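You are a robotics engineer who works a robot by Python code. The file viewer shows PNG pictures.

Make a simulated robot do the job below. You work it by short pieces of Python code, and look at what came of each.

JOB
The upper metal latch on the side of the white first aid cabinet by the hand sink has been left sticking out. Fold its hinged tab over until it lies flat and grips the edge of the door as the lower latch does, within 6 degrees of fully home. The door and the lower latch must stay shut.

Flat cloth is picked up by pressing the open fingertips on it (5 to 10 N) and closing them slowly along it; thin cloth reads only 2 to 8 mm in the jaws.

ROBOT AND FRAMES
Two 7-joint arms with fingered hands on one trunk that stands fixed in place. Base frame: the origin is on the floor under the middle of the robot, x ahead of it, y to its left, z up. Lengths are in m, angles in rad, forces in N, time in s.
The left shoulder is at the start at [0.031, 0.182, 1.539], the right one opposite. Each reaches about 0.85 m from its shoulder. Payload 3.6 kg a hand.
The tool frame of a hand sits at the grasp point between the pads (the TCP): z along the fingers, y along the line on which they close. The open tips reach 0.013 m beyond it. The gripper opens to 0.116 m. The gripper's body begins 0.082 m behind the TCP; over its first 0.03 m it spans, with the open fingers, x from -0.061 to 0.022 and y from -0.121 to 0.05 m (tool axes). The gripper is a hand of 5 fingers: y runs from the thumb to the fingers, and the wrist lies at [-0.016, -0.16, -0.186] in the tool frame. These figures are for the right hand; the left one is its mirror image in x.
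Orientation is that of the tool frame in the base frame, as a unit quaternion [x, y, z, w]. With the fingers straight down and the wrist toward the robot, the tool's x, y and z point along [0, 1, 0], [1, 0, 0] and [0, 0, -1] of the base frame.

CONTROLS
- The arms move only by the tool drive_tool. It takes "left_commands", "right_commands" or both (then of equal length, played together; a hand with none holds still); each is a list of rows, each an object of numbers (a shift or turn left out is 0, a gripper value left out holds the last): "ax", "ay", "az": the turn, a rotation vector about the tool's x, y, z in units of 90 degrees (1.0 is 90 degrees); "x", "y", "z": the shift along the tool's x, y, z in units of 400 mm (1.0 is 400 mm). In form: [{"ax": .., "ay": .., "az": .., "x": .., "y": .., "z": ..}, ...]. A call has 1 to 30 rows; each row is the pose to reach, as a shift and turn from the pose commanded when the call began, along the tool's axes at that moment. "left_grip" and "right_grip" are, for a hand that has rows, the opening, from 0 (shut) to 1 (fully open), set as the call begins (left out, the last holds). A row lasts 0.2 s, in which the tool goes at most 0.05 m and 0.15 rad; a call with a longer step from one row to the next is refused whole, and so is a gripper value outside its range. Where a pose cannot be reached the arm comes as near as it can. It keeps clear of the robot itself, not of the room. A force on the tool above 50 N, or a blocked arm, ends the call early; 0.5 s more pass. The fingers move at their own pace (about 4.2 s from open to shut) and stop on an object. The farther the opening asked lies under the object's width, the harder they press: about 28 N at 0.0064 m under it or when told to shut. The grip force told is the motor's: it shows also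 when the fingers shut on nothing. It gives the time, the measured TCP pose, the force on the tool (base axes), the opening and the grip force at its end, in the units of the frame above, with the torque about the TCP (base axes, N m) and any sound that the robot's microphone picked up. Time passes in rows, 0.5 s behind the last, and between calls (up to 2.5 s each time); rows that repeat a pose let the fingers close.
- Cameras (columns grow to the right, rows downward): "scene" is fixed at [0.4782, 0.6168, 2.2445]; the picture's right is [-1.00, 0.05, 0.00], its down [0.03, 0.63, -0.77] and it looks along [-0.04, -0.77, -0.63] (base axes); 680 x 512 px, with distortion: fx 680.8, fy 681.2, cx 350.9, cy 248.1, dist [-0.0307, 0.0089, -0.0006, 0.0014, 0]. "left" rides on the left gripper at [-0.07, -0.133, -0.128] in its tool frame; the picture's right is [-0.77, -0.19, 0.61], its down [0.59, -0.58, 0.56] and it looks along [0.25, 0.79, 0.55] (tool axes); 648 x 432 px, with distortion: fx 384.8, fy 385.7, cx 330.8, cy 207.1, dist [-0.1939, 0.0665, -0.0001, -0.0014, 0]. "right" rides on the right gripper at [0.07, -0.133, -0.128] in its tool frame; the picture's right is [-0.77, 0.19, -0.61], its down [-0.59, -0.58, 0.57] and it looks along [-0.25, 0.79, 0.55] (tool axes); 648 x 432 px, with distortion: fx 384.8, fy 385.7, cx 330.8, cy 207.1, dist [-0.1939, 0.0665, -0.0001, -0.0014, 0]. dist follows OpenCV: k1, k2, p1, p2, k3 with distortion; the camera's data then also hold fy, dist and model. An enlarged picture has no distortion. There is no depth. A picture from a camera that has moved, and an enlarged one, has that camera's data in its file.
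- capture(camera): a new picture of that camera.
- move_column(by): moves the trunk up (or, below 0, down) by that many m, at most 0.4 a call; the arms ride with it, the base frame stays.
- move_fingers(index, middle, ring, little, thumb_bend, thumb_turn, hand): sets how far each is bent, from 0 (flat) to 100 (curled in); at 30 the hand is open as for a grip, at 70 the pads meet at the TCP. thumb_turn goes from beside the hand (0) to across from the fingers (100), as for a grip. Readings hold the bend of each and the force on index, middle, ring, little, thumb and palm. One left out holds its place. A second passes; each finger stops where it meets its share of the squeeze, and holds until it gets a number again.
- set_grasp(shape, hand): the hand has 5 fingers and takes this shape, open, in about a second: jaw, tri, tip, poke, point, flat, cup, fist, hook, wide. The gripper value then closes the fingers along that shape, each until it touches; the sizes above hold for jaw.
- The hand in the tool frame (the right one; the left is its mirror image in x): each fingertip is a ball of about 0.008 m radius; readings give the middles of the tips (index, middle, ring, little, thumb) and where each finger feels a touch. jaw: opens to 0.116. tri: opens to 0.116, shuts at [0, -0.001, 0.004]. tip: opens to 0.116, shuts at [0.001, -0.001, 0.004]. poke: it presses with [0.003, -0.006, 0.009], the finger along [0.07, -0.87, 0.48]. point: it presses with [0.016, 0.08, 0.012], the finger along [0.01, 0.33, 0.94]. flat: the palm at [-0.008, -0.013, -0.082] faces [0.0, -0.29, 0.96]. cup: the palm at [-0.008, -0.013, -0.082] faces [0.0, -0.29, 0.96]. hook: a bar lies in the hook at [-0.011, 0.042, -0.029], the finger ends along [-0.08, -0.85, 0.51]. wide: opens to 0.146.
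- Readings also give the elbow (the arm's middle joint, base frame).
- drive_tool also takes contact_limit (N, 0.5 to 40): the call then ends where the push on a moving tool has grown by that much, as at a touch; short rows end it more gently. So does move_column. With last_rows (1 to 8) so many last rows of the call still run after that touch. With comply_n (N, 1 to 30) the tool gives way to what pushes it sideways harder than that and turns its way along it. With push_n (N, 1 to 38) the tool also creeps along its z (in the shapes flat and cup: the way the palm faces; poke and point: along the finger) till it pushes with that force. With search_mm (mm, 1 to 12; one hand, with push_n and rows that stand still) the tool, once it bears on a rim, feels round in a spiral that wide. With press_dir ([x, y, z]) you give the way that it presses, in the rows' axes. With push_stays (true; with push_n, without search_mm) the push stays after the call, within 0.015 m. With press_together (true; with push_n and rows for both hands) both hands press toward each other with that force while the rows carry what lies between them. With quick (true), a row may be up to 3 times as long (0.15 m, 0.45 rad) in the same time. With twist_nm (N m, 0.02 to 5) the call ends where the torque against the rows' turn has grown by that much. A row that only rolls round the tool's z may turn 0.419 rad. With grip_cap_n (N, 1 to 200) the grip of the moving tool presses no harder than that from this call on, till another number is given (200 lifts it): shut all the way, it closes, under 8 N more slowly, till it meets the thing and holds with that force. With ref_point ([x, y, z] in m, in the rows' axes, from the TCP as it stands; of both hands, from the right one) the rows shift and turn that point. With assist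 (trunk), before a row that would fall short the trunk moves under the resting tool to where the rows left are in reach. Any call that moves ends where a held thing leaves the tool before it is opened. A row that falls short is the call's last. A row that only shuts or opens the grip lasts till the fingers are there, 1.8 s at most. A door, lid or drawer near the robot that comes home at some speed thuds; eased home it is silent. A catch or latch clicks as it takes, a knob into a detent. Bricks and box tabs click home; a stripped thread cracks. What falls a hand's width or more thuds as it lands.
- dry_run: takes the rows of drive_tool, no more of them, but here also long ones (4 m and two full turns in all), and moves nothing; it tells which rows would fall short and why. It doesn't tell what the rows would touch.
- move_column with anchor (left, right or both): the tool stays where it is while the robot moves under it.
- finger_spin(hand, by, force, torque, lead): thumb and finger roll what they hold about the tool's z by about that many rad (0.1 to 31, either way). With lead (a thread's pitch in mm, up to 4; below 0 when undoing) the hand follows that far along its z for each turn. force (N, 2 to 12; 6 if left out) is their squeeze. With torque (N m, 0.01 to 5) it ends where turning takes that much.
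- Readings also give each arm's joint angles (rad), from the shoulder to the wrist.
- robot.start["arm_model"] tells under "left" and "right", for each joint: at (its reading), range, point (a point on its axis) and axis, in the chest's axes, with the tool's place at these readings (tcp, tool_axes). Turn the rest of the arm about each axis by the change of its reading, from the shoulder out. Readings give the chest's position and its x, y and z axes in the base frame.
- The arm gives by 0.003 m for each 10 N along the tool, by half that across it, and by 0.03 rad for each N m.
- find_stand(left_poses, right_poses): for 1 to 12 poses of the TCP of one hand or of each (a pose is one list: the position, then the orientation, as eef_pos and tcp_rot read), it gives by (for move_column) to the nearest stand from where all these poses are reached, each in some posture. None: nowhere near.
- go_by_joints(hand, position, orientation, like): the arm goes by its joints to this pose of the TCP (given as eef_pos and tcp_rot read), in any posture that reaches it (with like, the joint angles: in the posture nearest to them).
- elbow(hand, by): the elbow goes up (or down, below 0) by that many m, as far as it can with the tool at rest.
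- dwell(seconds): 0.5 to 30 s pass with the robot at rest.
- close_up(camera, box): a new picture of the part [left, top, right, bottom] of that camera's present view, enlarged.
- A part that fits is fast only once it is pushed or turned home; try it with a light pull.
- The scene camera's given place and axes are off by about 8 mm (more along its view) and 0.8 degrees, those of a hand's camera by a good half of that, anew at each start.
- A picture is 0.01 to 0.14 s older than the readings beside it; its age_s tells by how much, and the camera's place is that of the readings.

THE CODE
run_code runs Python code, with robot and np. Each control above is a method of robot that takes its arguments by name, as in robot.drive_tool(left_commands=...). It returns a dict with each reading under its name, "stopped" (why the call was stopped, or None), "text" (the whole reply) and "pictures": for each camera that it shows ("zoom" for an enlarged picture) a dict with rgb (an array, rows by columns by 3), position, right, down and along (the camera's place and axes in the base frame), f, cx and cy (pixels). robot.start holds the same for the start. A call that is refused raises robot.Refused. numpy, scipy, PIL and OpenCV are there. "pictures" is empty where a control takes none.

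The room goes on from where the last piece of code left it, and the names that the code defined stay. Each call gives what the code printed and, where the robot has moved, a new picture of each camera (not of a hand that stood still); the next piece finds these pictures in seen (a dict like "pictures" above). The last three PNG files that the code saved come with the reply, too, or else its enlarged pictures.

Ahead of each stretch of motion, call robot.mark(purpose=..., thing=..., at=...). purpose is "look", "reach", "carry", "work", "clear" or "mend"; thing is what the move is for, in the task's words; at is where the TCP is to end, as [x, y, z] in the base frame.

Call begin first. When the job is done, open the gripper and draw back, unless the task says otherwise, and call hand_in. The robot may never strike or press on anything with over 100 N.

Request:
begin()

```text
The code runs in /workdir/runs/start0.
time: 0.0
left_eef_pos: [0.3414, 0.265, 1.84]
left_tcp_rot: [0.707, 0.707, 0.0, 0.0]
left_force: [-1.1, 0.2, 0.3]
left_torque: [-0.01, 0.0, 0.0]
left_width: 0.116
left_grip_force: 0.1
left_shape: jaw
left_bend: [30.0, 30.0, 30.0, 30.0, 30.0, 98.0]
left_finger forces: [0.1, 0.0, 0.0, 0.0, 0.1, 0.0]
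left_fingertips: [[-0.0083, 0.0658, 0.0054], [0.0106, 0.0666, 0.0052], [0.0273, 0.066, 0.0004], [0.044, 0.0662, -0.0198], [-0.0004, -0.0675, 0.0044]]
left_joint angles: [2.592, 1.361, -1.222, 1.258, 1.707, -2.011, 0.515]
left_elbow: [0.1137, 0.3811, 1.7655]
right_eef_pos: [0.429, -0.06, 1.7732]
right_tcp_rot: [0.707, 0.707, 0.001, 0.0]
right_force: [-0.1, -0.1, 0.1]
right_torque: [-0.02, 0.01, 0.04]
right_width: 0.1161
right_grip_force: 0.1
right_shape: jaw
right_bend: [30.0, 30.0, 30.0, 30.0, 30.0, 98.0]
right_finger forces: [0.0, 0.1, 0.0, 0.1, 0.1, 0.0]
right_fingertips: [[0.009, 0.0659, 0.0058], [-0.0104, 0.0659, 0.0045], [-0.0282, 0.0666, 0.0004], [-0.0433, 0.0656, -0.0199], [0.0002, -0.0673, 0.0033]]
right_joint angles: [2.424, 0.995, -1.21, 1.417, -1.48, 1.789, -2.161]
right_elbow: [0.1939, -0.2927, 1.782]
trunk travel left (down, up): [-0.696, 0.066]
chest position: [0.0013, -0.0004, 1.5044]
chest axes: [[1.0, 0.0004, -0.0015], [-0.0004, 1.0, -0.0001], [0.0015, 0.0001, 1.0]]
at 0 s; pictures: scene, right, left
```

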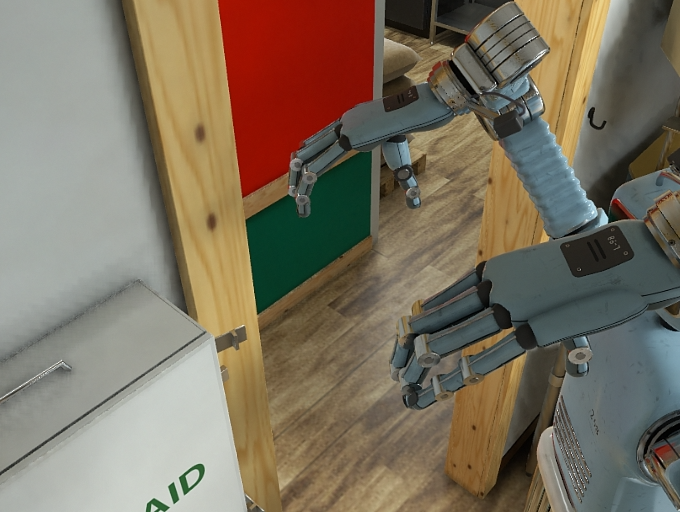

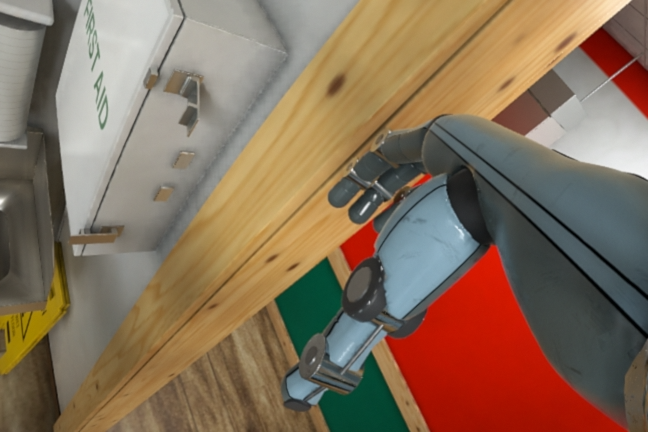

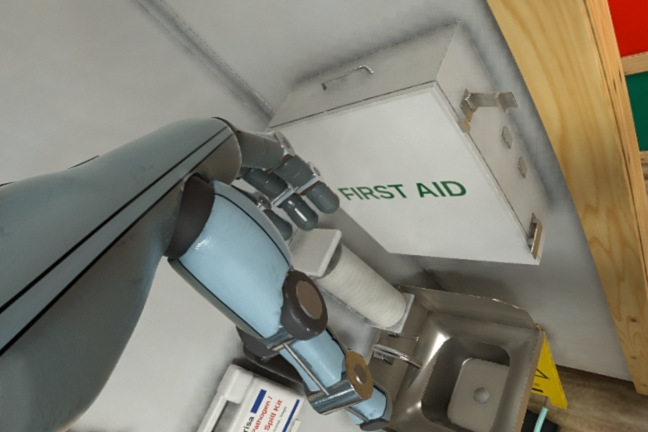

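```python
import json
from PIL import Image
for k,v in robot.start['pictures'].items():
    print(k,{a:b for a,b in v.items() if a!='rgb'})
print(robot.start['arm_model'])
Z={}
for nm,cam,box in [('r_up','right',[125,50,235,150]),('l_up','left',[440,70,550,170]),('s_up','scene',[190,300,280,390])]:
    r=robot.close_up(camera=cam,box=box)
    z=r['pictures']['zoom'];Z[nm]=z
    print(nm,z['rgb'].shape,{a:b for a,b in z.items() if a!='rgb'})
    Image.fromarray(z['rgb']).save(nm+'.png')
```

```text
scene {'position': array([0.4782, 0.6168, 2.2445]), 'right': array([-0.9986,  0.0529,  0.    ]), 'down': array([ 0.0336,  0.6334, -0.7731]), 'along': array([-0.0409, -0.772 , -0.6343]), 'f': 680.8, 'cx': 350.9, 'cy': 248.1, 'fy': 681.2, 'dist': array([-0.0307,  0.0089, -0.0006,  0.0014,  0.    ]), 'model': 'radial', 'age_s': 0.019}
right {'position': array([0.295 , 0.0096, 1.8997]), 'right': array([ 0.1876, -0.7691,  0.6109]), 'down': array([-0.5776, -0.5895, -0.5647]), 'along': array([ 0.7945, -0.247 , -0.5548]), 'f': 384.8, 'cx': 330.8, 'cy': 207.1, 'fy': 385.7, 'dist': array([-1.939e-01,  6.650e-02, -1.000e-04, -1.400e-03,  0.000e+00]), 'model': 'radial', 'age_s': 0.027}
left {'position': array([0.2087, 0.1955, 1.9672]), 'right': array([-0.186 , -0.7703, -0.61  ]), 'down': array([-0.5771,  0.5881, -0.5667]), 'along': array([ 0.7953,  0.2465, -0.5539]), 'f': 384.8, 'cx': 330.8, 'cy': 207.1, 'fy': 385.7, 'dist': array([-1.939e-01,  6.650e-02, -1.000e-04, -1.400e-03,  0.000e+00]), 'model': 'radial', 'age_s': 0.023}
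{'left': {'at': [2.59112, 1.36083, -1.2226, 1.25803, 1.70746, -2.0101, 0.51505], 'range': [[-1.15192, 2.96706], [-0.40143, 2.56563], [-2.56563, 2.56563], [0.03491, 2.51327], [-2.86234, 2.86234], [-2.00713, 2.00713], [-3.00197, 3.00197]], 'point': [[0.0197, 0.1244, 0.0001], [0.0302, 0.1814, 0.0357], [0.0541, 0.2479, 0.0971], [0.1139, 0.3828, 0.2607], [0.1391, 0.3677, 0.3528], [0.1802, 0.2806, 0.5233], [0.2212, 0.2805, 0.4866]], 'axis': [[0.0001, -0.9553, -0.2957], [-0.8524, -0.1547, 0.4996], [-0.2552, -0.7108, -0.6555], [0.957, -0.0888, -0.2763], [-0.21, 0.4453, -0.8704], [-0.3288, -0.8706, -0.366], [-0.744, 0.0001, 0.6681]], 'slides': [False, False, False, False, False, False, False], 'tcp': [0.3406, 0.2643, 0.3372], 'tool_axes': [[-0.0004, 1.0, -0.0006], [1.0, 0.0004, 0.0013], [0.0013, -0.0006, -1.0]]}, 'right': {'at': [2.42426, 0.99466, -1.20916, 1.41668, -1.47969, 1.78809, -2.16072], 'range': [[-1.15192, 2.96706], [-0.40143, 2.56563], [-2.56563, 2.56563], [0.03491, 2.51327], [-2.86234, 2.86234], [-2.00713, 2.00713], [-3.00197, 3.00197]], 'point': [[0.0197, -0.1248, 0.0001], [0.0329, -0.1824, 0.0338], [0.0802, -0.2237, 0.1033], [0.1942, -0.294, 0.2782], [0.2269, -0.236, 0.3483], [0.2666, -0.0773, 0.456], [0.3075, -0.0772, 0.4192]], 'axis': [[-0.0001, -0.9554, 0.2954], [0.7536, -0.1942, -0.6279], [0.5049, -0.4406, 0.7422], [-0.8538, -0.1285, 0.5045], [0.203, 0.8103, 0.5498], [-0.5551, 0.5578, -0.6171], [0.7439, 0.001, -0.6682]], 'slides': [False, False, False, False, False, False, False], 'tcp': [0.4269, -0.0608, 0.2699], 'tool_axes': [[0.0004, 1.0, 0.002], [1.0, -0.0004, 0.0012], [0.0012, 0.002, -1.0]]}}
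r_up (436, 648, 3) {'position': array([0.295 , 0.0096, 1.8997]), 'right': array([ 0.1876, -0.7691,  0.6109]), 'down': array([-0.5776, -0.5895, -0.5647]), 'along': array([ 0.7945, -0.247 , -0.5548]), 'f': 1484.9, 'cx': 944.1, 'cy': 659.4, 'age_s': 0.027}
l_up (436, 648, 3) {'position': array([0.2087, 0.1955, 1.9672]), 'right': array([-0.186 , -0.7703, -0.61  ]), 'down': array([-0.5771,  0.5881, -0.5667]), 'along': array([ 0.7953,  0.2465, -0.5539]), 'f': 1496.5, 'cx': -360.1, 'cy': 582.6, 'age_s': 0.023}
s_up (513, 680, 3) {'position': array([0.4782, 0.6168, 2.2445]), 'right': array([-0.9986,  0.0529,  0.    ]), 'down': array([ 0.0336,  0.6334, -0.7731]), 'along': array([-0.0409, -0.772 , -0.6343]), 'f': 3861.5, 'cx': 999.6, 'cy': -294.6, 'age_s': 0.019}
at 0 s; pictures: r_up.png, l_up.png, s_up.png
```

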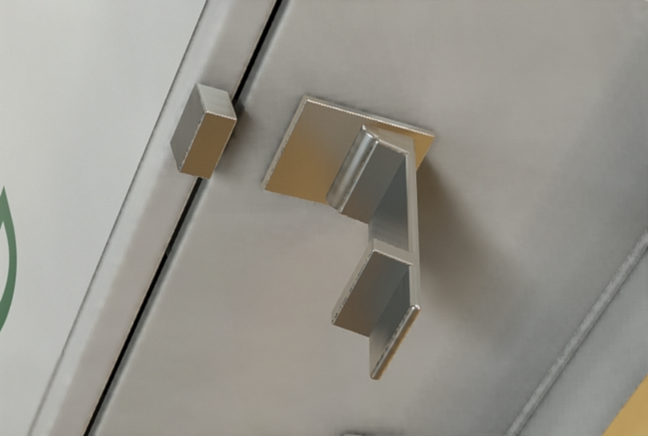

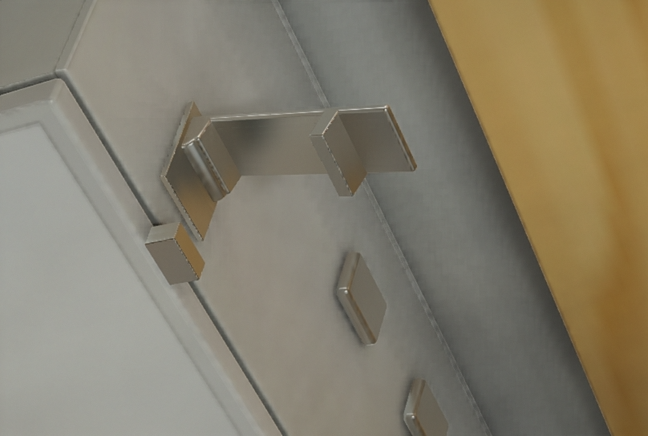

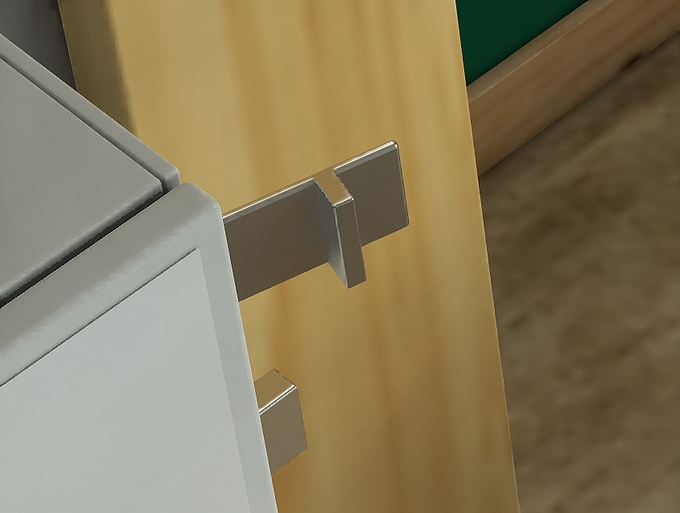

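```python
for nm,cam,box in [('r_lo','right',[55,200,145,270]),('l_lo','left',[495,205,575,275]),('r_all','right',[40,0,320,270])]:
    r=robot.close_up(camera=cam,box=box)
    z=r['pictures']['zoom'];Z[nm]=z
    print(nm,z['rgb'].shape,{a:b for a,b in z.items() if a!='rgb'})
    Image.fromarray(z['rgb']).save(nm+'.png')
```

```text
r_lo (436, 648, 3) {'position': array([0.295 , 0.0096, 1.8997]), 'right': array([ 0.1876, -0.7691,  0.6109]), 'down': array([-0.5776, -0.5895, -0.5647]), 'along': array([ 0.7945, -0.247 , -0.5548]), 'f': 2173.3, 'cx': 1733.3, 'cy': 43.8, 'age_s': 0.027}
l_lo (436, 648, 3) {'position': array([0.2087, 0.1955, 1.9672]), 'right': array([-0.186 , -0.7703, -0.61  ]), 'down': array([-0.5771,  0.5881, -0.5667]), 'along': array([ 0.7953,  0.2465, -0.5539]), 'f': 2200.9, 'cx': -927.7, 'cy': 12.7, 'age_s': 0.023}
r_all (436, 648, 3) {'position': array([0.295 , 0.0096, 1.8997]), 'right': array([ 0.1876, -0.7691,  0.6109]), 'down': array([-0.5776, -0.5895, -0.5647]), 'along': array([ 0.7945, -0.247 , -0.5548]), 'f': 544.9, 'cx': 555.0, 'cy': 336.8, 'age_s': 0.027}
at 0 s; pictures: r_lo.png, l_lo.png, r_all.png
```

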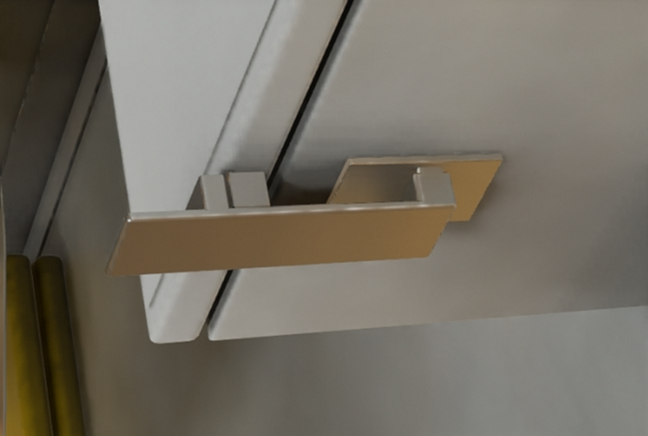

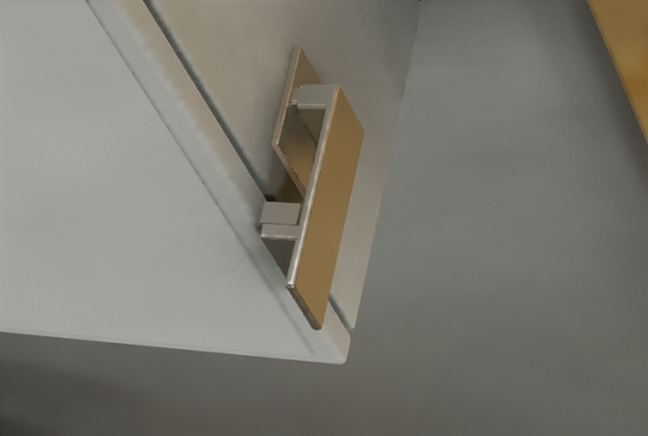

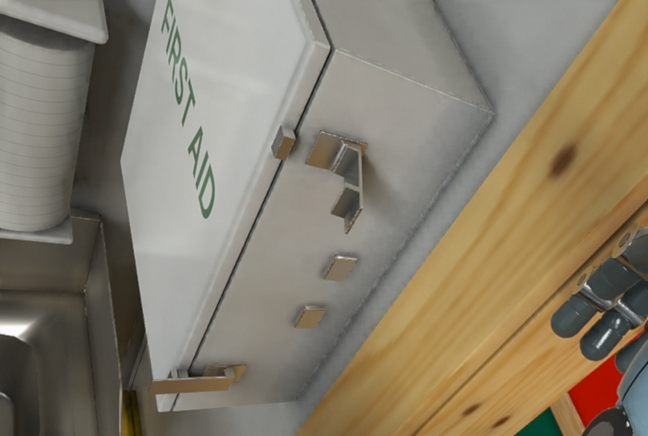

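```python
import cv2
from scipy.spatial.transform import Rotation as R
np.set_printoptions(precision=4,suppress=True)
for k,v in robot.start['pictures'].items(): Z[k]=v
def ray(p,uv):
    u,v=uv
    if 'dist' in p and p['dist'] is not None:
        K=np.array([[p['f'],0,p['cx']],[0,p.get('fy',p['f']),p['cy']],[0,0,1]])
        x,y=cv2.undistortPointsIter(np.array([[[u,v]]],float),K,np.array(p['dist']),None,None,(3,100,1e-9))[0,0]
    else:
        x=(u-p['cx'])/p['f'];y=(v-p['cy'])/p.get('fy',p['f'])
    d=np.array(p['along'])+x*np.array(p['right'])+y*np.array(p['down'])
    return np.array(p['position']),d/np.linalg.norm(d)
def proj(p,X):
    X=np.atleast_2d(X)-p['position']
    c=np.stack([X@p['right'],X@p['down'],X@p['along']],1)
    K=np.array([[p['f'],0,p['cx']],[0,p.get('fy',p['f']),p['cy']],[0,0,1]])
    d=np.array(p['dist']) if 'dist' in p else np.zeros(5)
    return cv2.projectPoints(c,np.zeros(3),np.zeros(3),K,d)[0][:,0]
def tri(obs):
    A=np.zeros((3,3));b=np.zeros(3);rs=[]
    for k,uv in obs.items():
        o,d=ray(Z[k],uv);M=np.eye(3)-np.outer(d,d);A+=M;b+=M@o;rs.append((o,M))
    X=np.linalg.solve(A,b)
    return X,[round(float(np.linalg.norm(M@(X-o)))*1000,1) for o,M in rs]
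P={}
O={'tip_top':{'r_up':(417,307),'l_up':(388,107),'s_up':(396,143)},
'tip_bot':{'r_up':(375,379),'l_up':(415,170),'s_up':(408,224)},
'hook_top':{'r_up':(374,246),'l_up':(316,137),'s_up':(343,202)},
'hook_bot':{'r_up':(333,321),'l_up':(347,195),'s_up':(357,285)},
'keeper_top_out_front':{'r_up':(205,113),'l_up':(174,238),'s_up':(296,387)},
'keeper_top_out_back':{'r_up':(236,119),'l_up':(181,223),'s_up':(275,370)},
'plate_top_front':{'r_up':(305,97),'l_up':(164,176)},
'plate_top_back':{'r_up':(436,135),'l_up':(194,102)},
'plate_bot_front':{'r_up':(264,188),'l_up':(201,240)},
'pin_top':{'r_up':(366,130),'l_up':(187,143)},
'pin_bot':{'r_up':(331,203),'l_up':(220,198)},
'tab_root_top':{'r_up':(411,146),'l_up':(211,119)},
'cab_top_front':{'r_all':(333,48),'l_up':(62,70),'s_up':(172,185)},
'cab_top_back':{'r_all':(494,113),'left':(459,23),'scene':(138,279)},
'lo_tip_top':{'r_lo':(130,217),'l_lo':(290,286)},
'lo_tip_bot':{'r_lo':(107,274),'l_lo':(319,329)},
'lo_root_top':{'r_lo':(455,206),'l_lo':(339,86)},
'lo_root_bot':{'r_lo':(431,257),'l_lo':(364,130)},
'door_bot':{'r_lo':(150,341),'l_lo':(344,362)},
}
for k,o in O.items():
    P[k],e=tri(o)
    o2={a:b for a,b in o.items() if a[0]!='s'}
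    print(k,P[k],e,tri(o2))
```

```text
tip_top [0.5725 0.0645 1.6891] [5.0, 2.5, 5.6] (array([0.5708, 0.0629, 1.6931]), [2.7, 2.7])
tip_bot [0.5727 0.0646 1.6654] [5.2, 2.4, 5.6] (array([0.5719, 0.063 , 1.6689]), [2.8, 2.8])
hook_top [0.5819 0.0806 1.6887] [4.8, 1.9, 5.1] (array([0.5817, 0.079 , 1.6914]), [2.6, 2.6])
hook_bot [0.5819 0.0804 1.6648] [4.8, 2.3, 5.5] (array([0.581 , 0.0787, 1.6682]), [2.5, 2.5])
keeper_top_out_front [0.5879 0.1252 1.6856] [4.6, 1.8, 5.1] (array([0.5883, 0.1235, 1.6878]), [2.4, 2.4])
keeper_top_out_back [0.5922 0.1207 1.6857] [5.1, 2.0, 5.2] (array([0.5923, 0.119 , 1.6882]), [2.8, 2.8])
plate_top_front [0.6077 0.1133 1.6942] [2.5, 2.5] (array([0.6077, 0.1133, 1.6942]), [2.5, 2.5])
plate_top_back [0.6297 0.0905 1.6944] [2.7, 2.7] (array([0.6297, 0.0905, 1.6944]), [2.7, 2.7])
plate_bot_front [0.609  0.1131 1.6658] [2.6, 2.6] (array([0.609 , 0.1131, 1.6658]), [2.6, 2.6])
pin_top [0.6165 0.1011 1.6922] [2.1, 2.1] (array([0.6165, 0.1011, 1.6922]), [2.1, 2.1])
pin_bot [0.6165 0.1006 1.6688] [2.6, 2.6] (array([0.6165, 0.1006, 1.6688]), [2.6, 2.6])
tab_root_top [0.6182 0.0915 1.694 ] [3.3, 3.3] (array([0.6182, 0.0915, 1.694 ]), [3.3, 3.3])
cab_top_front [0.603  0.1257 1.7435] [4.3, 2.5, 6.0] (array([0.6017, 0.1235, 1.7469]), [1.6, 1.6])
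cab_top_back [0.6856 0.0429 1.7438] [4.7, 1.3, 4.0] (array([0.6862, 0.0417, 1.7453]), [2.8, 2.8])
lo_tip_top [0.5714 0.1346 1.4141] [4.9, 4.9] (array([0.5714, 0.1346, 1.4141]), [4.9, 4.9])
lo_tip_bot [0.5703 0.1342 1.3921] [4.9, 4.9] (array([0.5703, 0.1342, 1.3921]), [4.9, 4.9])
lo_root_top [0.6129 0.09   1.4171] [4.7, 4.7] (array([0.6129, 0.09  , 1.4171]), [4.7, 4.7])
lo_root_bot [0.6138 0.0895 1.3932] [4.8, 4.8] (array([0.6138, 0.0895, 1.3932]), [4.8, 4.8])
door_bot [0.5912 0.1296 1.3379] [5.1, 5.1] (array([0.5912, 0.1296, 1.3379]), [5.1, 5.1])
at 0 s; pictures: none, as the robot has not moved
```

```python
for nm,cam,box in [('r_post','right',[230,0,530,220]),('l_post','left',[460,0,648,220]),('s_post','scene',[110,60,440,320])]:
    r=robot.close_up(camera=cam,box=box)
    z=r['pictures']['zoom'];Z[nm]=z
    print(nm,z['rgb'].shape,{a:b for a,b in z.items() if a in('f','cx','cy')})
    Image.fromarray(z['rgb']).save(nm+'.png')
for a in [(200,132),(212,221)]:
    print(tri({'scene':a,'right':(336,85)}))
```

```text
r_post (436, 648, 3) {'f': 687.5, 'cx': 221.2, 'cy': 411.9}
l_post (436, 648, 3) {'f': 656.7, 'cx': -21.3, 'cy': 411.2}
s_post (513, 680, 3) {'f': 1336.6, 'cx': 490.5, 'cy': 371.3}
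(array([ 0.5961, -0.0293,  1.8315]), [44.9, 44.9])
(array([ 0.6043, -0.0095,  1.7816]), [4.0, 4.0])
at 0 s; pictures: r_post.png, l_post.png, s_post.png
```

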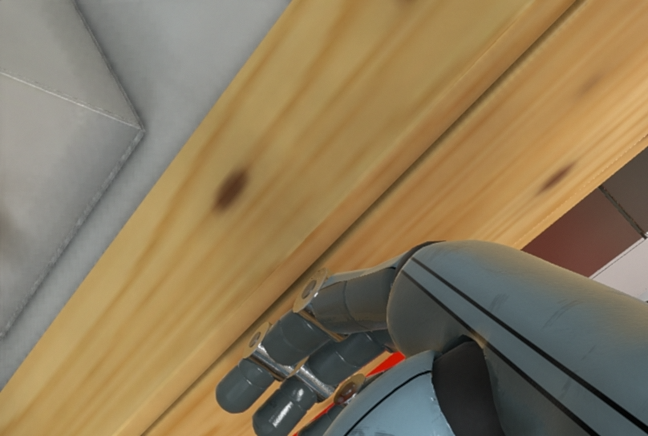

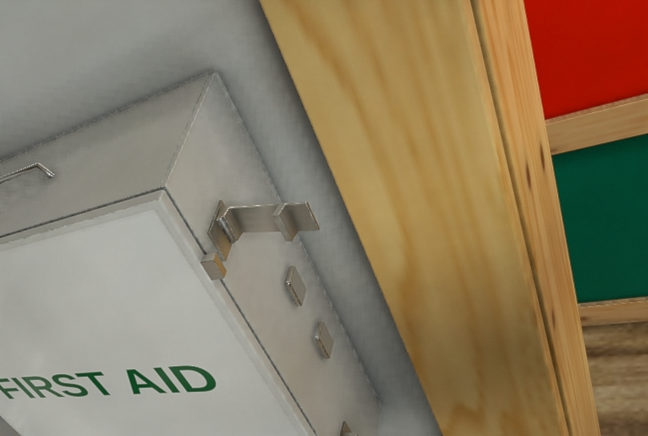

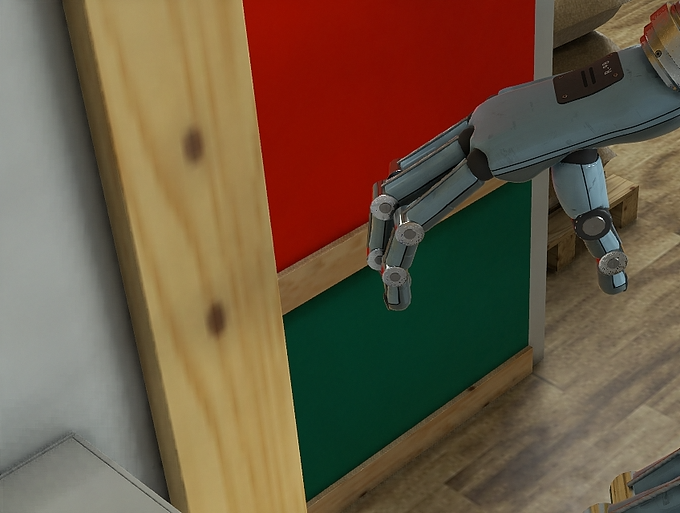

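```python
for nm,cam,box in [('r_f','right',[310,150,410,240]),('l_f','left',[255,155,355,245]),('s_f','scene',[280,150,440,230])]:
    r=robot.close_up(camera=cam,box=box)
    z=r['pictures']['zoom'];Z[nm]=z
    im=z['rgb'].copy()
    for h in ['left','right']:
        Rm=R.from_quat(robot.start[h+'_tcp_rot']).as_matrix()
        T=np.array(robot.start[h+'_fingertips'])@Rm.T+robot.start[h+'_eef_pos']
        for t,uv in zip(T,proj(z,T)):
            dd=(t-z['position'])@z['along']
            if dd>0.05 and abs(uv).max()<2000:
                cv2.circle(im,(int(uv[0]),int(uv[1])),int(0.008/dd*z['f']),(255,255,0),1)
                print(nm,h,uv)
    Image.fromarray(im).save(nm+'.png')
```

```text
r_f right [206.4008 238.8154]
r_f right [321.3656 318.2141]
r_f right [438.5093 374.4474]
r_f right [626.3786 363.187 ]
r_f right [   6.5591 1260.109 ]
l_f left [425.7156 226.9052]
l_f left [317.0311 305.0322]
l_f left [202.5526 359.4443]
l_f left [  5.4187 349.3204]
l_f left [ 644.5275 1266.209 ]
s_f left [578.4727 965.2646]
s_f left [ 587.3473 1043.3003]
s_f left [ 604.6695 1098.9399]
s_f left [ 624.8492 1100.521 ]
s_f left [1294.6207  965.0319]
s_f right [117.3231 313.5116]
s_f right [116.896  270.5957]
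s_f right [113.7216 224.2423]
s_f right [114.2472 136.9635]
s_f right [582.4827 274.6852]
at 0 s; pictures: r_f.png, l_f.png, s_f.png
```

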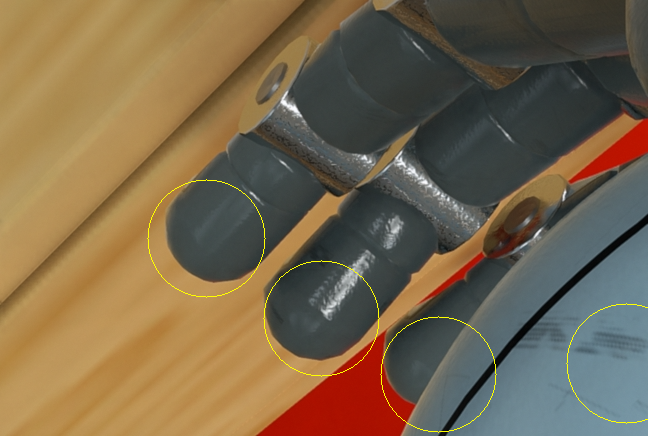

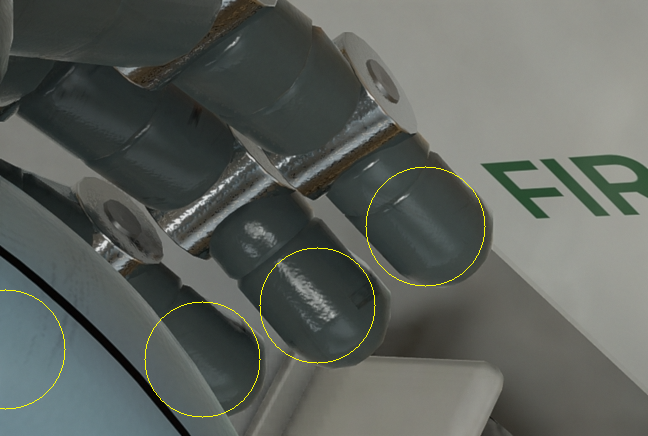

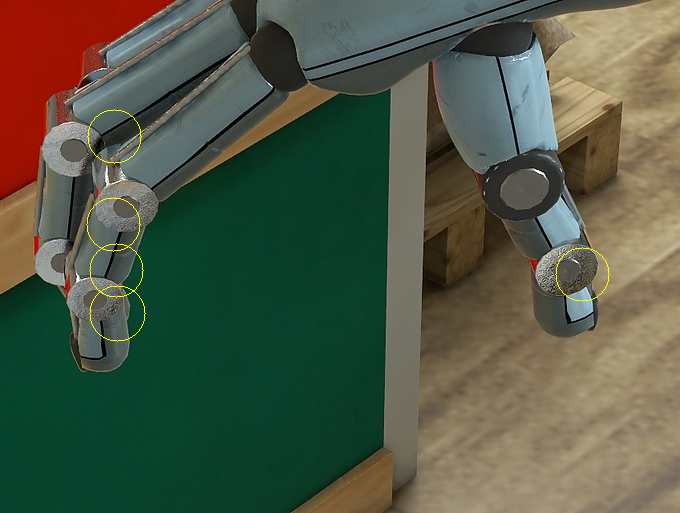

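```python
from scipy.optimize import least_squares
def camof(k): return {'r':'right','l':'left','s':'scene'}[k[0]]
CN=['right','left','scene']
def corr(p,c):
    M=np.stack([p['right'],p['down'],p['along']],1)
    M2=M@R.from_rotvec(c[3:]).as_matrix()
    q=dict(p);q['position']=p['position']+M@c[:3];q['right'],q['down'],q['along']=M2.T
    return q
def tips(rd,h):
    return np.array(rd[h+'_fingertips'])@R.from_quat(rd[h+'_tcp_rot']).as_matrix().T+rd[h+'_eef_pos']
TR=tips(robot.start,'right');TL=tips(robot.start,'left')
known=[('r_f',(221,227),TR[0]),('r_f',(321,303),TR[1]),('l_f',(437,230),TL[0]),('l_f',(332,312),TL[1]),('s_f',(103,346),TR[0]),('s_f',(563,310),TR[4]),('scene',(412,398),TL[0])]
def BA():
    names=list(O)
    def res(x):
        C={n:x[6*i:6*i+6] for i,n in enumerate(CN)};X=dict(zip(names,x[18:].reshape(-1,3)));r=[]
        for n in CN:
            s=(0.005,0.008) if n=='scene' else (0.0028,0.0045)
            r+=list(C[n][:3]/s[0])+list(C[n][3:]/s[1])
        def e(k,uv,Xp,sig):
            p=corr(Z[k],C[camof(k)]);d=(Xp-p['position'])@p['along']
            return list((proj(p,Xp)[0]-uv)/p['f']*d/sig)
        for n in names:
            for k,uv in O[n].items(): r+=e(k,uv,X[n],0.0007)
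        for k,uv,Xp in known: r+=e(k,uv,Xp,0.0012)
        r+=list((X['tip_top']-X['tip_bot'])[:2]/0.001)
        r+=[(X['cab_top_front']-X['cab_top_back'])[2]/0.001,(X['tip_top']-X['tab_root_top'])[2]/0.001]
        return np.array(r)
    x0=np.r_[np.zeros(18),np.concatenate([tri(O[n])[0] for n in names])]
    s=least_squares(res,x0,loss='soft_l1',x_scale=0.001)
    C={n:s.x[6*i:6*i+6] for i,n in enumerate(CN)};X=dict(zip(names,s.x[18:].reshape(-1,3)))
    sd=np.sqrt(np.diag(np.linalg.inv(s.jac.T@s.jac)))
    print('rms',np.sqrt(np.mean(s.fun**2)),C,'sd',sd[18:21])
    return C,X
C,X=BA()
for n in X: print(n,X[n])
def ang(v): return np.degrees(np.arctan2(v[1],v[0]))%360
print(ang(X['cab_top_front']-X['cab_top_back']),ang(X['lo_tip_top']-X['lo_root_top']),ang(X['lo_tip_bot']-X['lo_root_bot']),ang(X['tip_top']-X['tab_root_top']))
def cz(k): return corr(Z[k],C[camof(k)])
def vline(obs):
    A=[];b=[]
    for k,uv in obs:
        o,d=ray(cz(k),uv);nn=np.array([-d[1],d[0]]);nn/=np.linalg.norm(nn);A.append(nn);b.append(nn@o[:2])
    A=np.array(A);b=np.array(b);x=np.linalg.lstsq(A,b,rcond=None)[0];return x,A@x-b
print('post inner',vline([('r_post',(292,0)),('r_post',(0,393)),('l_post',(260,0)),('l_post',(433,435)),('s_post',(88,0)),('s_post',(188,510))]))
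print('post outer',vline([('l_post',(470,0)),('l_post',(561,435)),('s_post',(243,0)),('s_post',(306,510))]))
```

```text
rms 1.5588059043325229 {'right': array([-0.0003,  0.0009, -0.009 , -0.003 , -0.0045, -0.0003]), 'left': array([-0.0011,  0.0009, -0.0005,  0.0065, -0.001 ,  0.0003]), 'scene': array([ 0.0013, -0.0136,  0.0065, -0.0038,  0.0038, -0.0058])} sd [0.0018 0.0011 0.0017]
tip_top [0.5636 0.0654 1.6981]
tip_bot [0.5636 0.0654 1.6748]
hook_top [0.5728 0.0812 1.6976]
hook_bot [0.5725 0.081  1.6743]
keeper_top_out_front [0.5783 0.125  1.6949]
keeper_top_out_back [0.5827 0.1206 1.6949]
plate_top_front [0.5983 0.115  1.7005]
plate_top_back [0.6207 0.0925 1.7002]
plate_bot_front [0.5992 0.1149 1.6727]
pin_top [0.6072 0.103  1.6984]
pin_bot [0.607  0.1025 1.6754]
tab_root_top [0.6108 0.0935 1.6986]
cab_top_front [0.5939 0.1255 1.7514]
cab_top_back [0.6763 0.0436 1.7512]
lo_tip_top [0.5591 0.1356 1.4301]
lo_tip_bot [0.5577 0.1352 1.4091]
lo_root_top [0.6001 0.092  1.432 ]
lo_root_bot [0.6007 0.0915 1.4092]
door_bot [0.5775 0.1306 1.3573]
135.18185371930133 133.3363035895909 134.53133854779537 210.70794756240625
post inner (array([0.6269, 0.0208]), array([ 0.001 ,  0.0008,  0.001 , -0.0032,  0.0003,  0.0006]))
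post outer (array([ 0.5654, -0.048 ]), array([ 0.0013, -0.0013, -0.0011,  0.0011]))
at 0 s; pictures: none, as the robot has not moved
```

```python
fv=np.array([-1,1,0])/2**.5; nv=np.array([-1,-1,0])/2**.5; zv=np.array([0,0,1.])
H=np.array([0.611,0.102,1.684])
def W(f,n,z=0): return H+f*fv+n*nv+z*zv
def FN(p): d=np.array(p)-H; return np.stack([d@fv,d@nv,d@zv],-1)
fd=np.array([0.01,0.33,0.94]);fd/=np.linalg.norm(fd)
ball=np.array([0.016,0.08,0.012])-0.008*fd
def ori(yaw,pitch,roll=0):
    y,p=np.radians([yaw,pitch])
    d=np.array([np.cos(y)*np.cos(p),np.sin(y)*np.cos(p),-np.sin(p)]);up=np.array([np.cos(y)*np.sin(p),np.sin(y)*np.sin(p),np.cos(p)])
    up=R.from_rotvec(d*np.radians(roll)).apply(up)
    a=np.array([1.,0,0]);a-=fd*(a@fd);a/=np.linalg.norm(a)
    return R.from_matrix(np.stack([d,up,np.cross(d,up)],1)@np.stack([fd,a,np.cross(fd,a)],1).T)
am=robot.start['arm_model']['right']
cp=np.array(robot.start['chest position']);cA=np.array(robot.start['chest axes']).T
def fk(q):
    Rm=np.eye(3);t=np.zeros(3);pts=[]
    for i in range(7):
        p=np.array(am['point'][i]);a=np.array(am['axis'][i]);pts.append(Rm@p+t)
        Ri=R.from_rotvec(a*(q[i]-am['at'][i])).as_matrix();t=Rm@(p-Ri@p)+t;Rm=Rm@Ri
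    return cA@(Rm@am['tcp']+t)+cp,R.from_matrix(cA@Rm@np.array(am['tool_axes']).T),np.array(pts)@cA.T+cp
def ik(p,r,q0):
    def e(q):
        a,b,_=fk(q);return np.r_[(a-p)*100,(b*r.inv()).as_rotvec()*30,(q-q0)*0.1]
    rg=np.array(am['range']);s=least_squares(e,q0,bounds=(rg[:,0],rg[:,1]));return s.x,np.abs(s.fun[:6]).max()
def rows(p0,r0,poses):
    out=[]
    for p,r in poses:
        s=r0.inv().apply(p-p0)/0.4;a=(r0.inv()*r).as_rotvec()/(np.pi/2)
        out.append(dict(zip(['x','y','z','ax','ay','az'],map(float,np.r_[s,a]))))
    return out
p0=np.array(robot.start['right_eef_pos']);r0=R.from_quat(robot.start['right_tcp_rot'])
b0=p0+r0.apply(ball);print('start ball',FN(b0))
def path(b0,r0,b1,r1,N):
    rv=(r0.inv()*r1).as_rotvec();o=[]
    for t in np.arange(1,N+1)/N:
        s=0.4*t+0.6*(3*t*t-2*t**3);r=r0*R.from_rotvec(rv*s);o.append((b0+(b1-b0)*s-r.apply(ball),r))
    return o
for pitch,roll in [(10,0),(25,0),(25,-20),(35,-20),(35,0)]:
    r1=ori(45,pitch,roll);b1=W(-0.02,0.095,0.05*np.tan(np.radians(pitch)))
    ps=path(b0,r0,b1,r1,14)+[(W(*a)-r1.apply(ball),r1) for a in [(-0.02,0.045),(0.02,0.043),(0.043,0.015),(0.05,0.1,0.03)]]
    q=np.array(am['at']);print(pitch,roll,'rot',(r0.inv()*r1).magnitude())
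    for i,(p,r) in enumerate(ps):
        q,e=ik(p,r,q)
        if i in(13,16): print('  ',q,round(e,3),'elbow',fk(q)[2][3],'wrist',fk(q)[2][5],FN(fk(q)[2][3]))
    print(robot.dry_run(right_commands=rows(p0,r0,ps))['text'])
print(FN(robot.start['right_elbow']))
for uv in [(483,497),(446,478),(530,440)]:
    o,d=ray(cz('scene'),uv);g=o-d*o[2]/d[2];print('far post foot',g,FN(g))
```

```text
start ball [-0.0293  0.1773  0.0849]
10 0 rot 1.4688563004950193
   [ 1.9675  1.0509 -1.1612  2.2423 -2.3233  1.385  -0.1274] 0.0 elbow [ 0.2627 -0.3383  1.689 ] wrist [ 0.2603 -0.0495  1.7088] [-0.0651  0.5577  0.005 ]
   [ 2.038   0.7078 -1.2315  2.0079 -2.4088  1.4686 -0.0597] 0.0 elbow [ 0.3004 -0.2365  1.6972] wrist [0.2723 0.0516 1.7   ] [-0.0198  0.459   0.0132]
every row is in reach
right fingertips at the last pose, as now bent (base frame): [[0.493, 0.071, 1.707], [0.491, 0.068, 1.689], [0.486, 0.061, 1.672], [0.476, 0.042, 1.66], [0.372, 0.127, 1.707]]
25 0 rot 1.2693447961697937
   [ 2.1595  1.0389 -1.1985  2.0001 -1.9109  1.3707 -0.4588] 0.0 elbow [ 0.2393 -0.3221  1.7307] wrist [ 0.2695 -0.0403  1.7901] [-0.037   0.5627  0.0467]
   [ 2.1989  0.7187 -1.2665  1.8136 -2.0197  1.4024 -0.3327] 0.0 elbow [ 0.2724 -0.2271  1.7377] wrist [0.2815 0.0608 1.7668] [0.0067 0.4722 0.0537]
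every row is in reach
right fingertips at the last pose, as now bent (base frame): [[0.492, 0.07, 1.709], [0.486, 0.064, 1.692], [0.479, 0.054, 1.677], [0.467, 0.033, 1.671], [0.372, 0.127, 1.72]]
25 -20 rot 1.060374191576428
   [ 2.0225  1.1338 -1.1652  2.1773 -2.1512  1.282  -0.6679] 0.0 elbow [ 0.241  -0.3555  1.7003] wrist [ 0.2676 -0.0702  1.7418] [-0.0619  0.5851  0.0163]
   [ 2.066   0.7892 -1.2409  2.005  -2.2854  1.3827 -0.5377] 0.0 elbow [ 0.2883 -0.2583  1.7074] wrist [0.2796 0.0309 1.7185] [-0.0266  0.4829  0.0234]
every row is in reach
right fingertips at the last pose, as now bent (base frame): [[0.493, 0.067, 1.706], [0.492, 0.056, 1.69], [0.49, 0.043, 1.677], [0.482, 0.019, 1.674], [0.368, 0.104, 1.679]]
35 -20 rot 0.9135845979676698
   [ 2.144   1.1014 -1.1814  1.9913 -1.8758  1.3181 -0.9179] 0.0 elbow [ 0.231  -0.3396  1.7258] wrist [ 0.2747 -0.0631  1.7998] [-0.0435  0.5809  0.0418]
   [ 2.1676  0.7851 -1.2569  1.8625 -2.023   1.3596 -0.7415] 0.0 elbow [ 0.272  -0.2493  1.7321] wrist [0.2867 0.038  1.7648] [-0.0087  0.4881  0.0481]
every row is in reach
right fingertips at the last pose, as now bent (base frame): [[0.492, 0.066, 1.707], [0.49, 0.054, 1.693], [0.485, 0.039, 1.682], [0.478, 0.014, 1.683], [0.364, 0.1, 1.692]]
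35 0 rot 1.1481204818014898
   [ 2.2556  0.9728 -1.2216  1.7798 -1.7035  1.4463 -0.7002] 0.0 elbow [ 0.233  -0.2977  1.7518] wrist [ 0.2823 -0.0275  1.8434] [-0.0153  0.5499  0.0678]
   [ 2.2752  0.6762 -1.2858  1.6282 -1.8052  1.4287 -0.5577] 0.0 elbow [ 0.2604 -0.2087  1.7538] wrist [0.2943 0.0736 1.8084] [0.0282 0.4676 0.0698]
every row is in reach
right fingertips at the last pose, as now bent (base frame): [[0.491, 0.069, 1.71], [0.484, 0.061, 1.694], [0.475, 0.05, 1.683], [0.462, 0.028, 1.681], [0.373, 0.128, 1.729]]
[0.0158 0.574  0.098 ]
far post foot [-0.0842 -0.6837  0.    ] [-0.064   1.0471 -1.684 ]
far post foot [ 0.0374 -0.767   0.    ] [-0.2089  1.0201 -1.684 ]
far post foot [-0.3156 -0.9146  0.    ] [-0.0637  1.374  -1.684 ]
at 0 s; pictures: scene
```

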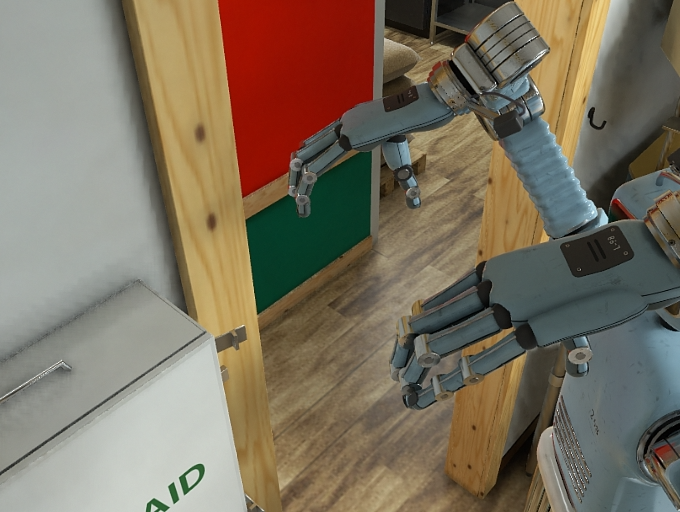

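```python
r1=ori(45,25,-10);b1=W(-0.02,0.095,0.02)
robot.mark(purpose='reach',thing='upper latch tab',at=list(map(float,b1-r1.apply(ball))))
rd=robot.set_grasp(shape='point',hand='right')
print(rd['right_fingertips'],rd['right_bend'],rd['right_eef_pos'],rd['right_tcp_rot'])
ps=path(b0,r0,b1,r1,11)
rd=robot.drive_tool(right_commands=rows(p0,r0,ps))
pc,rc=ps[-1]
print(rd['text']);print(pc,rc.as_quat(),FN(tips(rd,'right')))
```

```text
[[0.0163, 0.0795, 0.0029], [-0.0098, -0.027, -0.0513], [-0.0256, -0.0309, -0.0566], [-0.0381, -0.0322, -0.059], [0.019, 0.0307, -0.0378]] [22.0, 98.0, 98.0, 96.0, 97.0, 86.0] [0.4288, -0.0603, 1.7733] [0.708, 0.706, 0.0, -0.001]
time: 4.3
left_eef_pos: [0.3428, 0.2653, 1.8396]
left_tcp_rot: [0.707, 0.707, 0.0, 0.0]
left_force: [-0.4, -0.1, 0.0]
left_torque: [-0.01, -0.01, 0.0]
left_width: 0.116
left_grip_force: 0.0
left_shape: jaw
left_bend: [30.0, 30.0, 30.0, 30.0, 30.0, 98.0]
left_finger forces: [0.1, 0.0, 0.1, 0.0, 0.0, 0.0]
left_fingertips: [[-0.0083, 0.0658, 0.0054], [0.0106, 0.0666, 0.0052], [0.0273, 0.066, 0.0004], [0.044, 0.0662, -0.0198], [-0.0004, -0.0675, 0.0044]]
left_joint angles: [2.59, 1.361, -1.222, 1.258, 1.707, -2.011, 0.515]
left_elbow: [0.1137, 0.3811, 1.7655]
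right_eef_pos: [0.4813, 0.0414, 1.6914]
right_tcp_rot: [0.712, 0.47, 0.438, -0.283]
right_force: [0.1, 0.4, -0.4]
right_torque: [-0.02, 0.0, -0.03]
right_width: 0.0
right_grip_force: 0.1
right_shape: point
right_bend: [23.0, 100.0, 100.0, 100.0, 100.0, 88.0]
right_finger forces: [0.0, 0.0, 0.1, 0.0, 0.1, 0.0]
right_fingertips: [[0.015, 0.0779, 0.0052], [-0.0098, -0.0271, -0.0542], [-0.0253, -0.0323, -0.0603], [-0.0381, -0.0322, -0.066], [0.0177, 0.0287, -0.0376]]
right_joint angles: [2.108, 1.091, -1.203, 2.11, -2.035, 1.325, -0.538]
right_elbow: [0.2395, -0.3365, 1.7175]
right joints allow a turn about the tool's z of: [1.745, -3.316]
trunk travel left (down, up): [-0.696, 0.066]
chest position: [0.0013, -0.0002, 1.5043]
chest axes: [[1.0, 0.0, -0.0015], [0.0, 1.0, -0.0003], [0.0015, 0.0003, 1.0]]
[0.4826 0.041  1.6915] [ 0.7132  0.4702  0.4359 -0.2835] [[-0.0193  0.0953  0.0191]
 [ 0.0548  0.1936  0.0232]
 [ 0.055   0.2071  0.0121]
 [ 0.0508  0.2172  0.0033]
 [ 0.0131  0.1477  0.0405]]
at 4 s; pictures: scene, right
```

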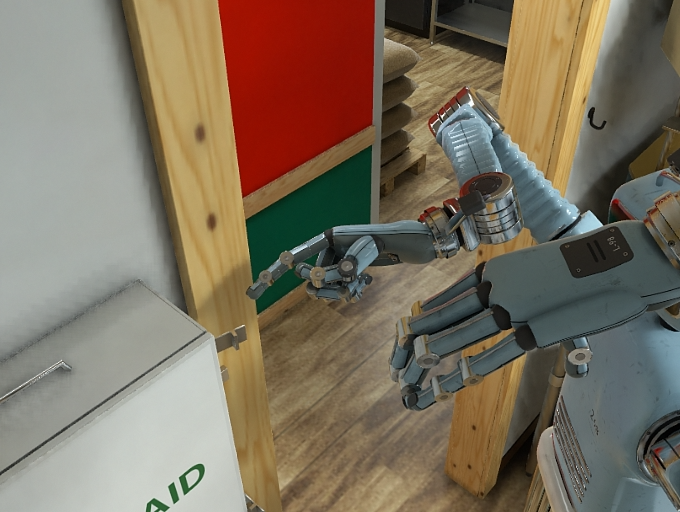

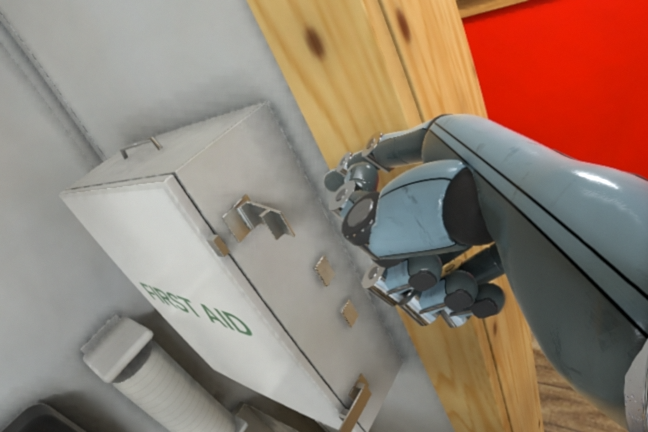

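```python
T2=tips(rd,'right')
for nm,cam,box in [('r2','right',[200,160,355,265]),('l2','left',[440,50,610,170]),('s2','scene',[190,270,310,390])]:
    r=robot.close_up(camera=cam,box=box)
    z=r['pictures']['zoom'];Z[nm]=z
    Image.fromarray(z['rgb']).save(nm+'.png')
    print(nm,'finger',proj(cz(nm),T2[0]),proj(z,T2[0]))
    for n in ['tip_top','tip_bot','hook_top','hook_bot','keeper_top_out_front','plate_top_front','plate_top_back','plate_bot_front','pin_top']: print('  ',n,proj(cz(nm),X[n]))
```

```text
r2 finger [[562.7029  89.7344]] [[554.2247  96.3678]]
   tip_top [[340.1484 211.3088]]
   tip_bot [[399.4248 311.4156]]
   hook_top [[260.4174 229.2071]]
   hook_bot [[321.9969 325.7953]]
   keeper_top_out_front [[ 57.6291 330.6735]]
   plate_top_front [[ 96.8793 234.7417]]
   plate_top_back [[201.7931 139.3065]]
   plate_bot_front [[171.1739 337.7311]]
   pin_top [[159.1247 196.7163]]
l2 finger [[384.2823  75.4693]] [[382.1372  69.2507]]
   tip_top [[254.224  173.2745]]
   tip_bot [[276.6165 223.5962]]
   hook_top [[198.19   196.3697]]
   hook_bot [[222.7006 244.4719]]
   keeper_top_out_front [[ 85.2731 277.6349]]
   plate_top_front [[ 76.5248 228.4055]]
   plate_top_back [[100.1176 169.1003]]
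   plate_bot_front [[106.1623 279.7354]]
   pin_top [[ 95.4007 203.0099]]
s2 finger [[350.9064 103.2945]] [[371.0818  65.6247]]
   tip_top [[318.3333 234.0519]]
   tip_bot [[326.3239 295.1067]]
   hook_top [[278.3384 280.7803]]
   hook_bot [[288.4076 341.1755]]
   keeper_top_out_front [[243.1268 419.3562]]
   plate_top_front [[163.3503 376.263 ]]
   plate_top_back [[ 84.589  312.8422]]
   plate_bot_front [[173.6004 448.76  ]]
   pin_top [[134.0488 347.0334]]
at 4 s; pictures: r2.png, l2.png, s2.png
```

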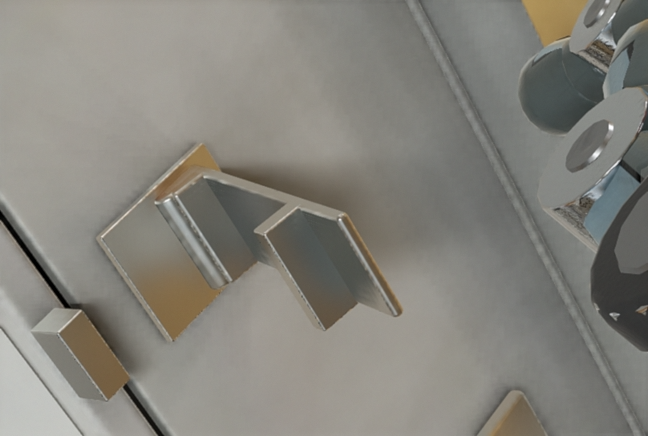

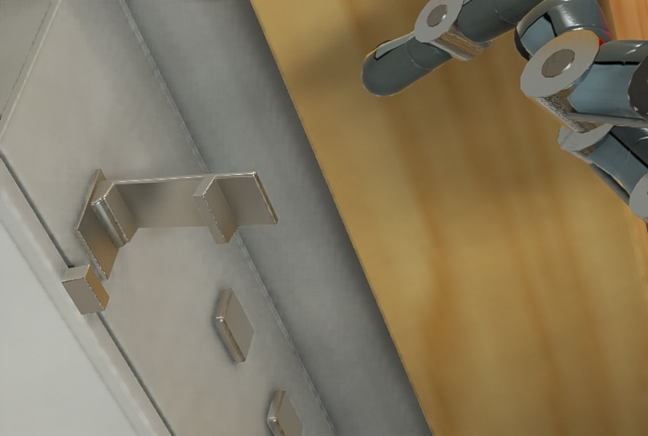

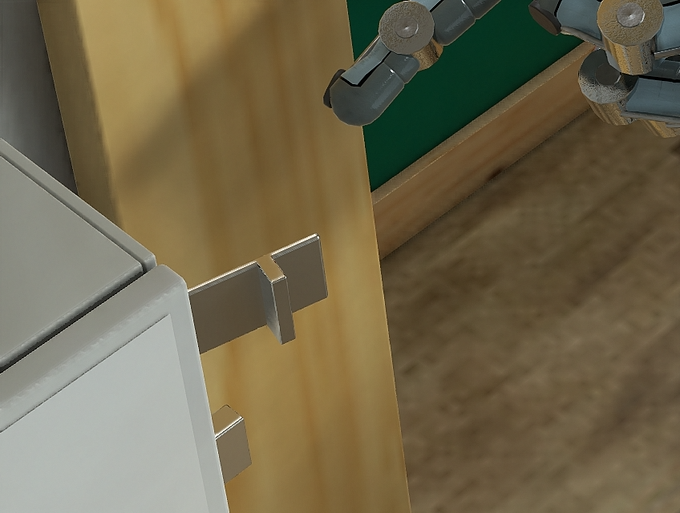

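```python
for n,uv in {'tip_top':(343,217),'tip_bot':(400,314),'hook_top':(261,232),'hook_bot':(321,328),'keeper_top_out_front':(57,333),'keeper_top_out_back':(82,310),'plate_top_front':(99,237),'plate_top_back':(202,142),'plate_bot_front':(172,341),'pin_top':(162,199),'pin_bot':(220,286),'tab_root_top':(203,168)}.items(): O[n]['r2']=uv
known+=[('r2',(566,86),T2[0]),('l2',(384,74),T2[0]),('s2',(356,99),T2[0])]
C,X=BA()
for n in X: print(n,X[n],FN(X[n]))
print(ang(X['cab_top_front']-X['cab_top_back']),ang(X['lo_tip_top']-X['lo_root_top']),ang(X['lo_tip_bot']-X['lo_root_bot']),ang(X['tip_top']-X['tab_root_top']))
def tric(obs):
    A=np.zeros((3,3));b=np.zeros(3);rs=[]
    for k,uv in obs.items():
        o,d=ray(cz(k),uv);M=np.eye(3)-np.outer(d,d);A+=M;b+=M@o;rs.append((o,M))
    X=np.linalg.solve(A,b)
    return X,[round(float(np.linalg.norm(M@(X-o)))*1000,1) for o,M in rs]
print(tric({'r2':(566,86),'l2':(384,74),'s2':(356,99)}),T2[0])
```

```text
rms 1.4537154257494471 {'right': array([-0.0001,  0.0009, -0.0084, -0.0028, -0.0058, -0.0011]), 'left': array([-0.0011,  0.0007, -0.0005,  0.0051, -0.0016,  0.0006]), 'scene': array([ 0.0011, -0.0133,  0.0044, -0.0038,  0.0036, -0.0065])} sd [0.0012 0.0006 0.0009]
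tip_top [0.5642 0.0656 1.6972] [0.0073 0.0588 0.0132]
tip_bot [0.5642 0.0657 1.674 ] [ 0.0074  0.0588 -0.01  ]
hook_top [0.5734 0.0815 1.6969] [0.0121 0.0411 0.0129]
hook_bot [0.5731 0.0814 1.6736] [ 0.0122  0.0413 -0.0104]
keeper_top_out_front [0.5789 0.1254 1.6942] [0.0392 0.0061 0.0102]
keeper_top_out_back [0.5834 0.1209 1.6942] [0.0329 0.0062 0.0102]
plate_top_front [0.5991 0.1153 1.6997] [ 0.0178 -0.0011  0.0157]
plate_top_back [0.6212 0.0929 1.6996] [-0.0136 -0.0008  0.0156]
plate_bot_front [0.5999 0.1153 1.6719] [ 0.0173 -0.0015 -0.0121]
pin_top [0.6083 0.1033 1.6973] [0.0028 0.001  0.0133]
pin_bot [0.6078 0.1029 1.6745] [ 0.0029  0.0016 -0.0095]
tab_root_top [0.6118 0.0937 1.6978] [-0.0064  0.0053  0.0138]
cab_top_front [0.5946 0.1259 1.7507] [ 0.0285 -0.0053  0.0667]
cab_top_back [0.6773 0.0439 1.7505] [-0.0879 -0.0058  0.0665]
lo_tip_top [0.5598 0.1361 1.4284] [ 0.0603  0.0121 -0.2556]
lo_tip_bot [0.5584 0.1357 1.4073] [ 0.061   0.0133 -0.2767]
lo_root_top [0.601  0.0925 1.4302] [ 0.0003  0.0138 -0.2538]
lo_root_bot [0.6016 0.092  1.4073] [-0.0004  0.0137 -0.2767]
door_bot [0.5783 0.1312 1.3553] [ 0.0438  0.0025 -0.3287]
135.24927544700262 133.40366392174562 134.60043391790472 210.59795266796704
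(array([0.5567, 0.0209, 1.7037]), [0.6, 0.7, 0.3]) [0.5572 0.021  1.7031]
at 4 s; pictures: none, as the robot has not moved
```

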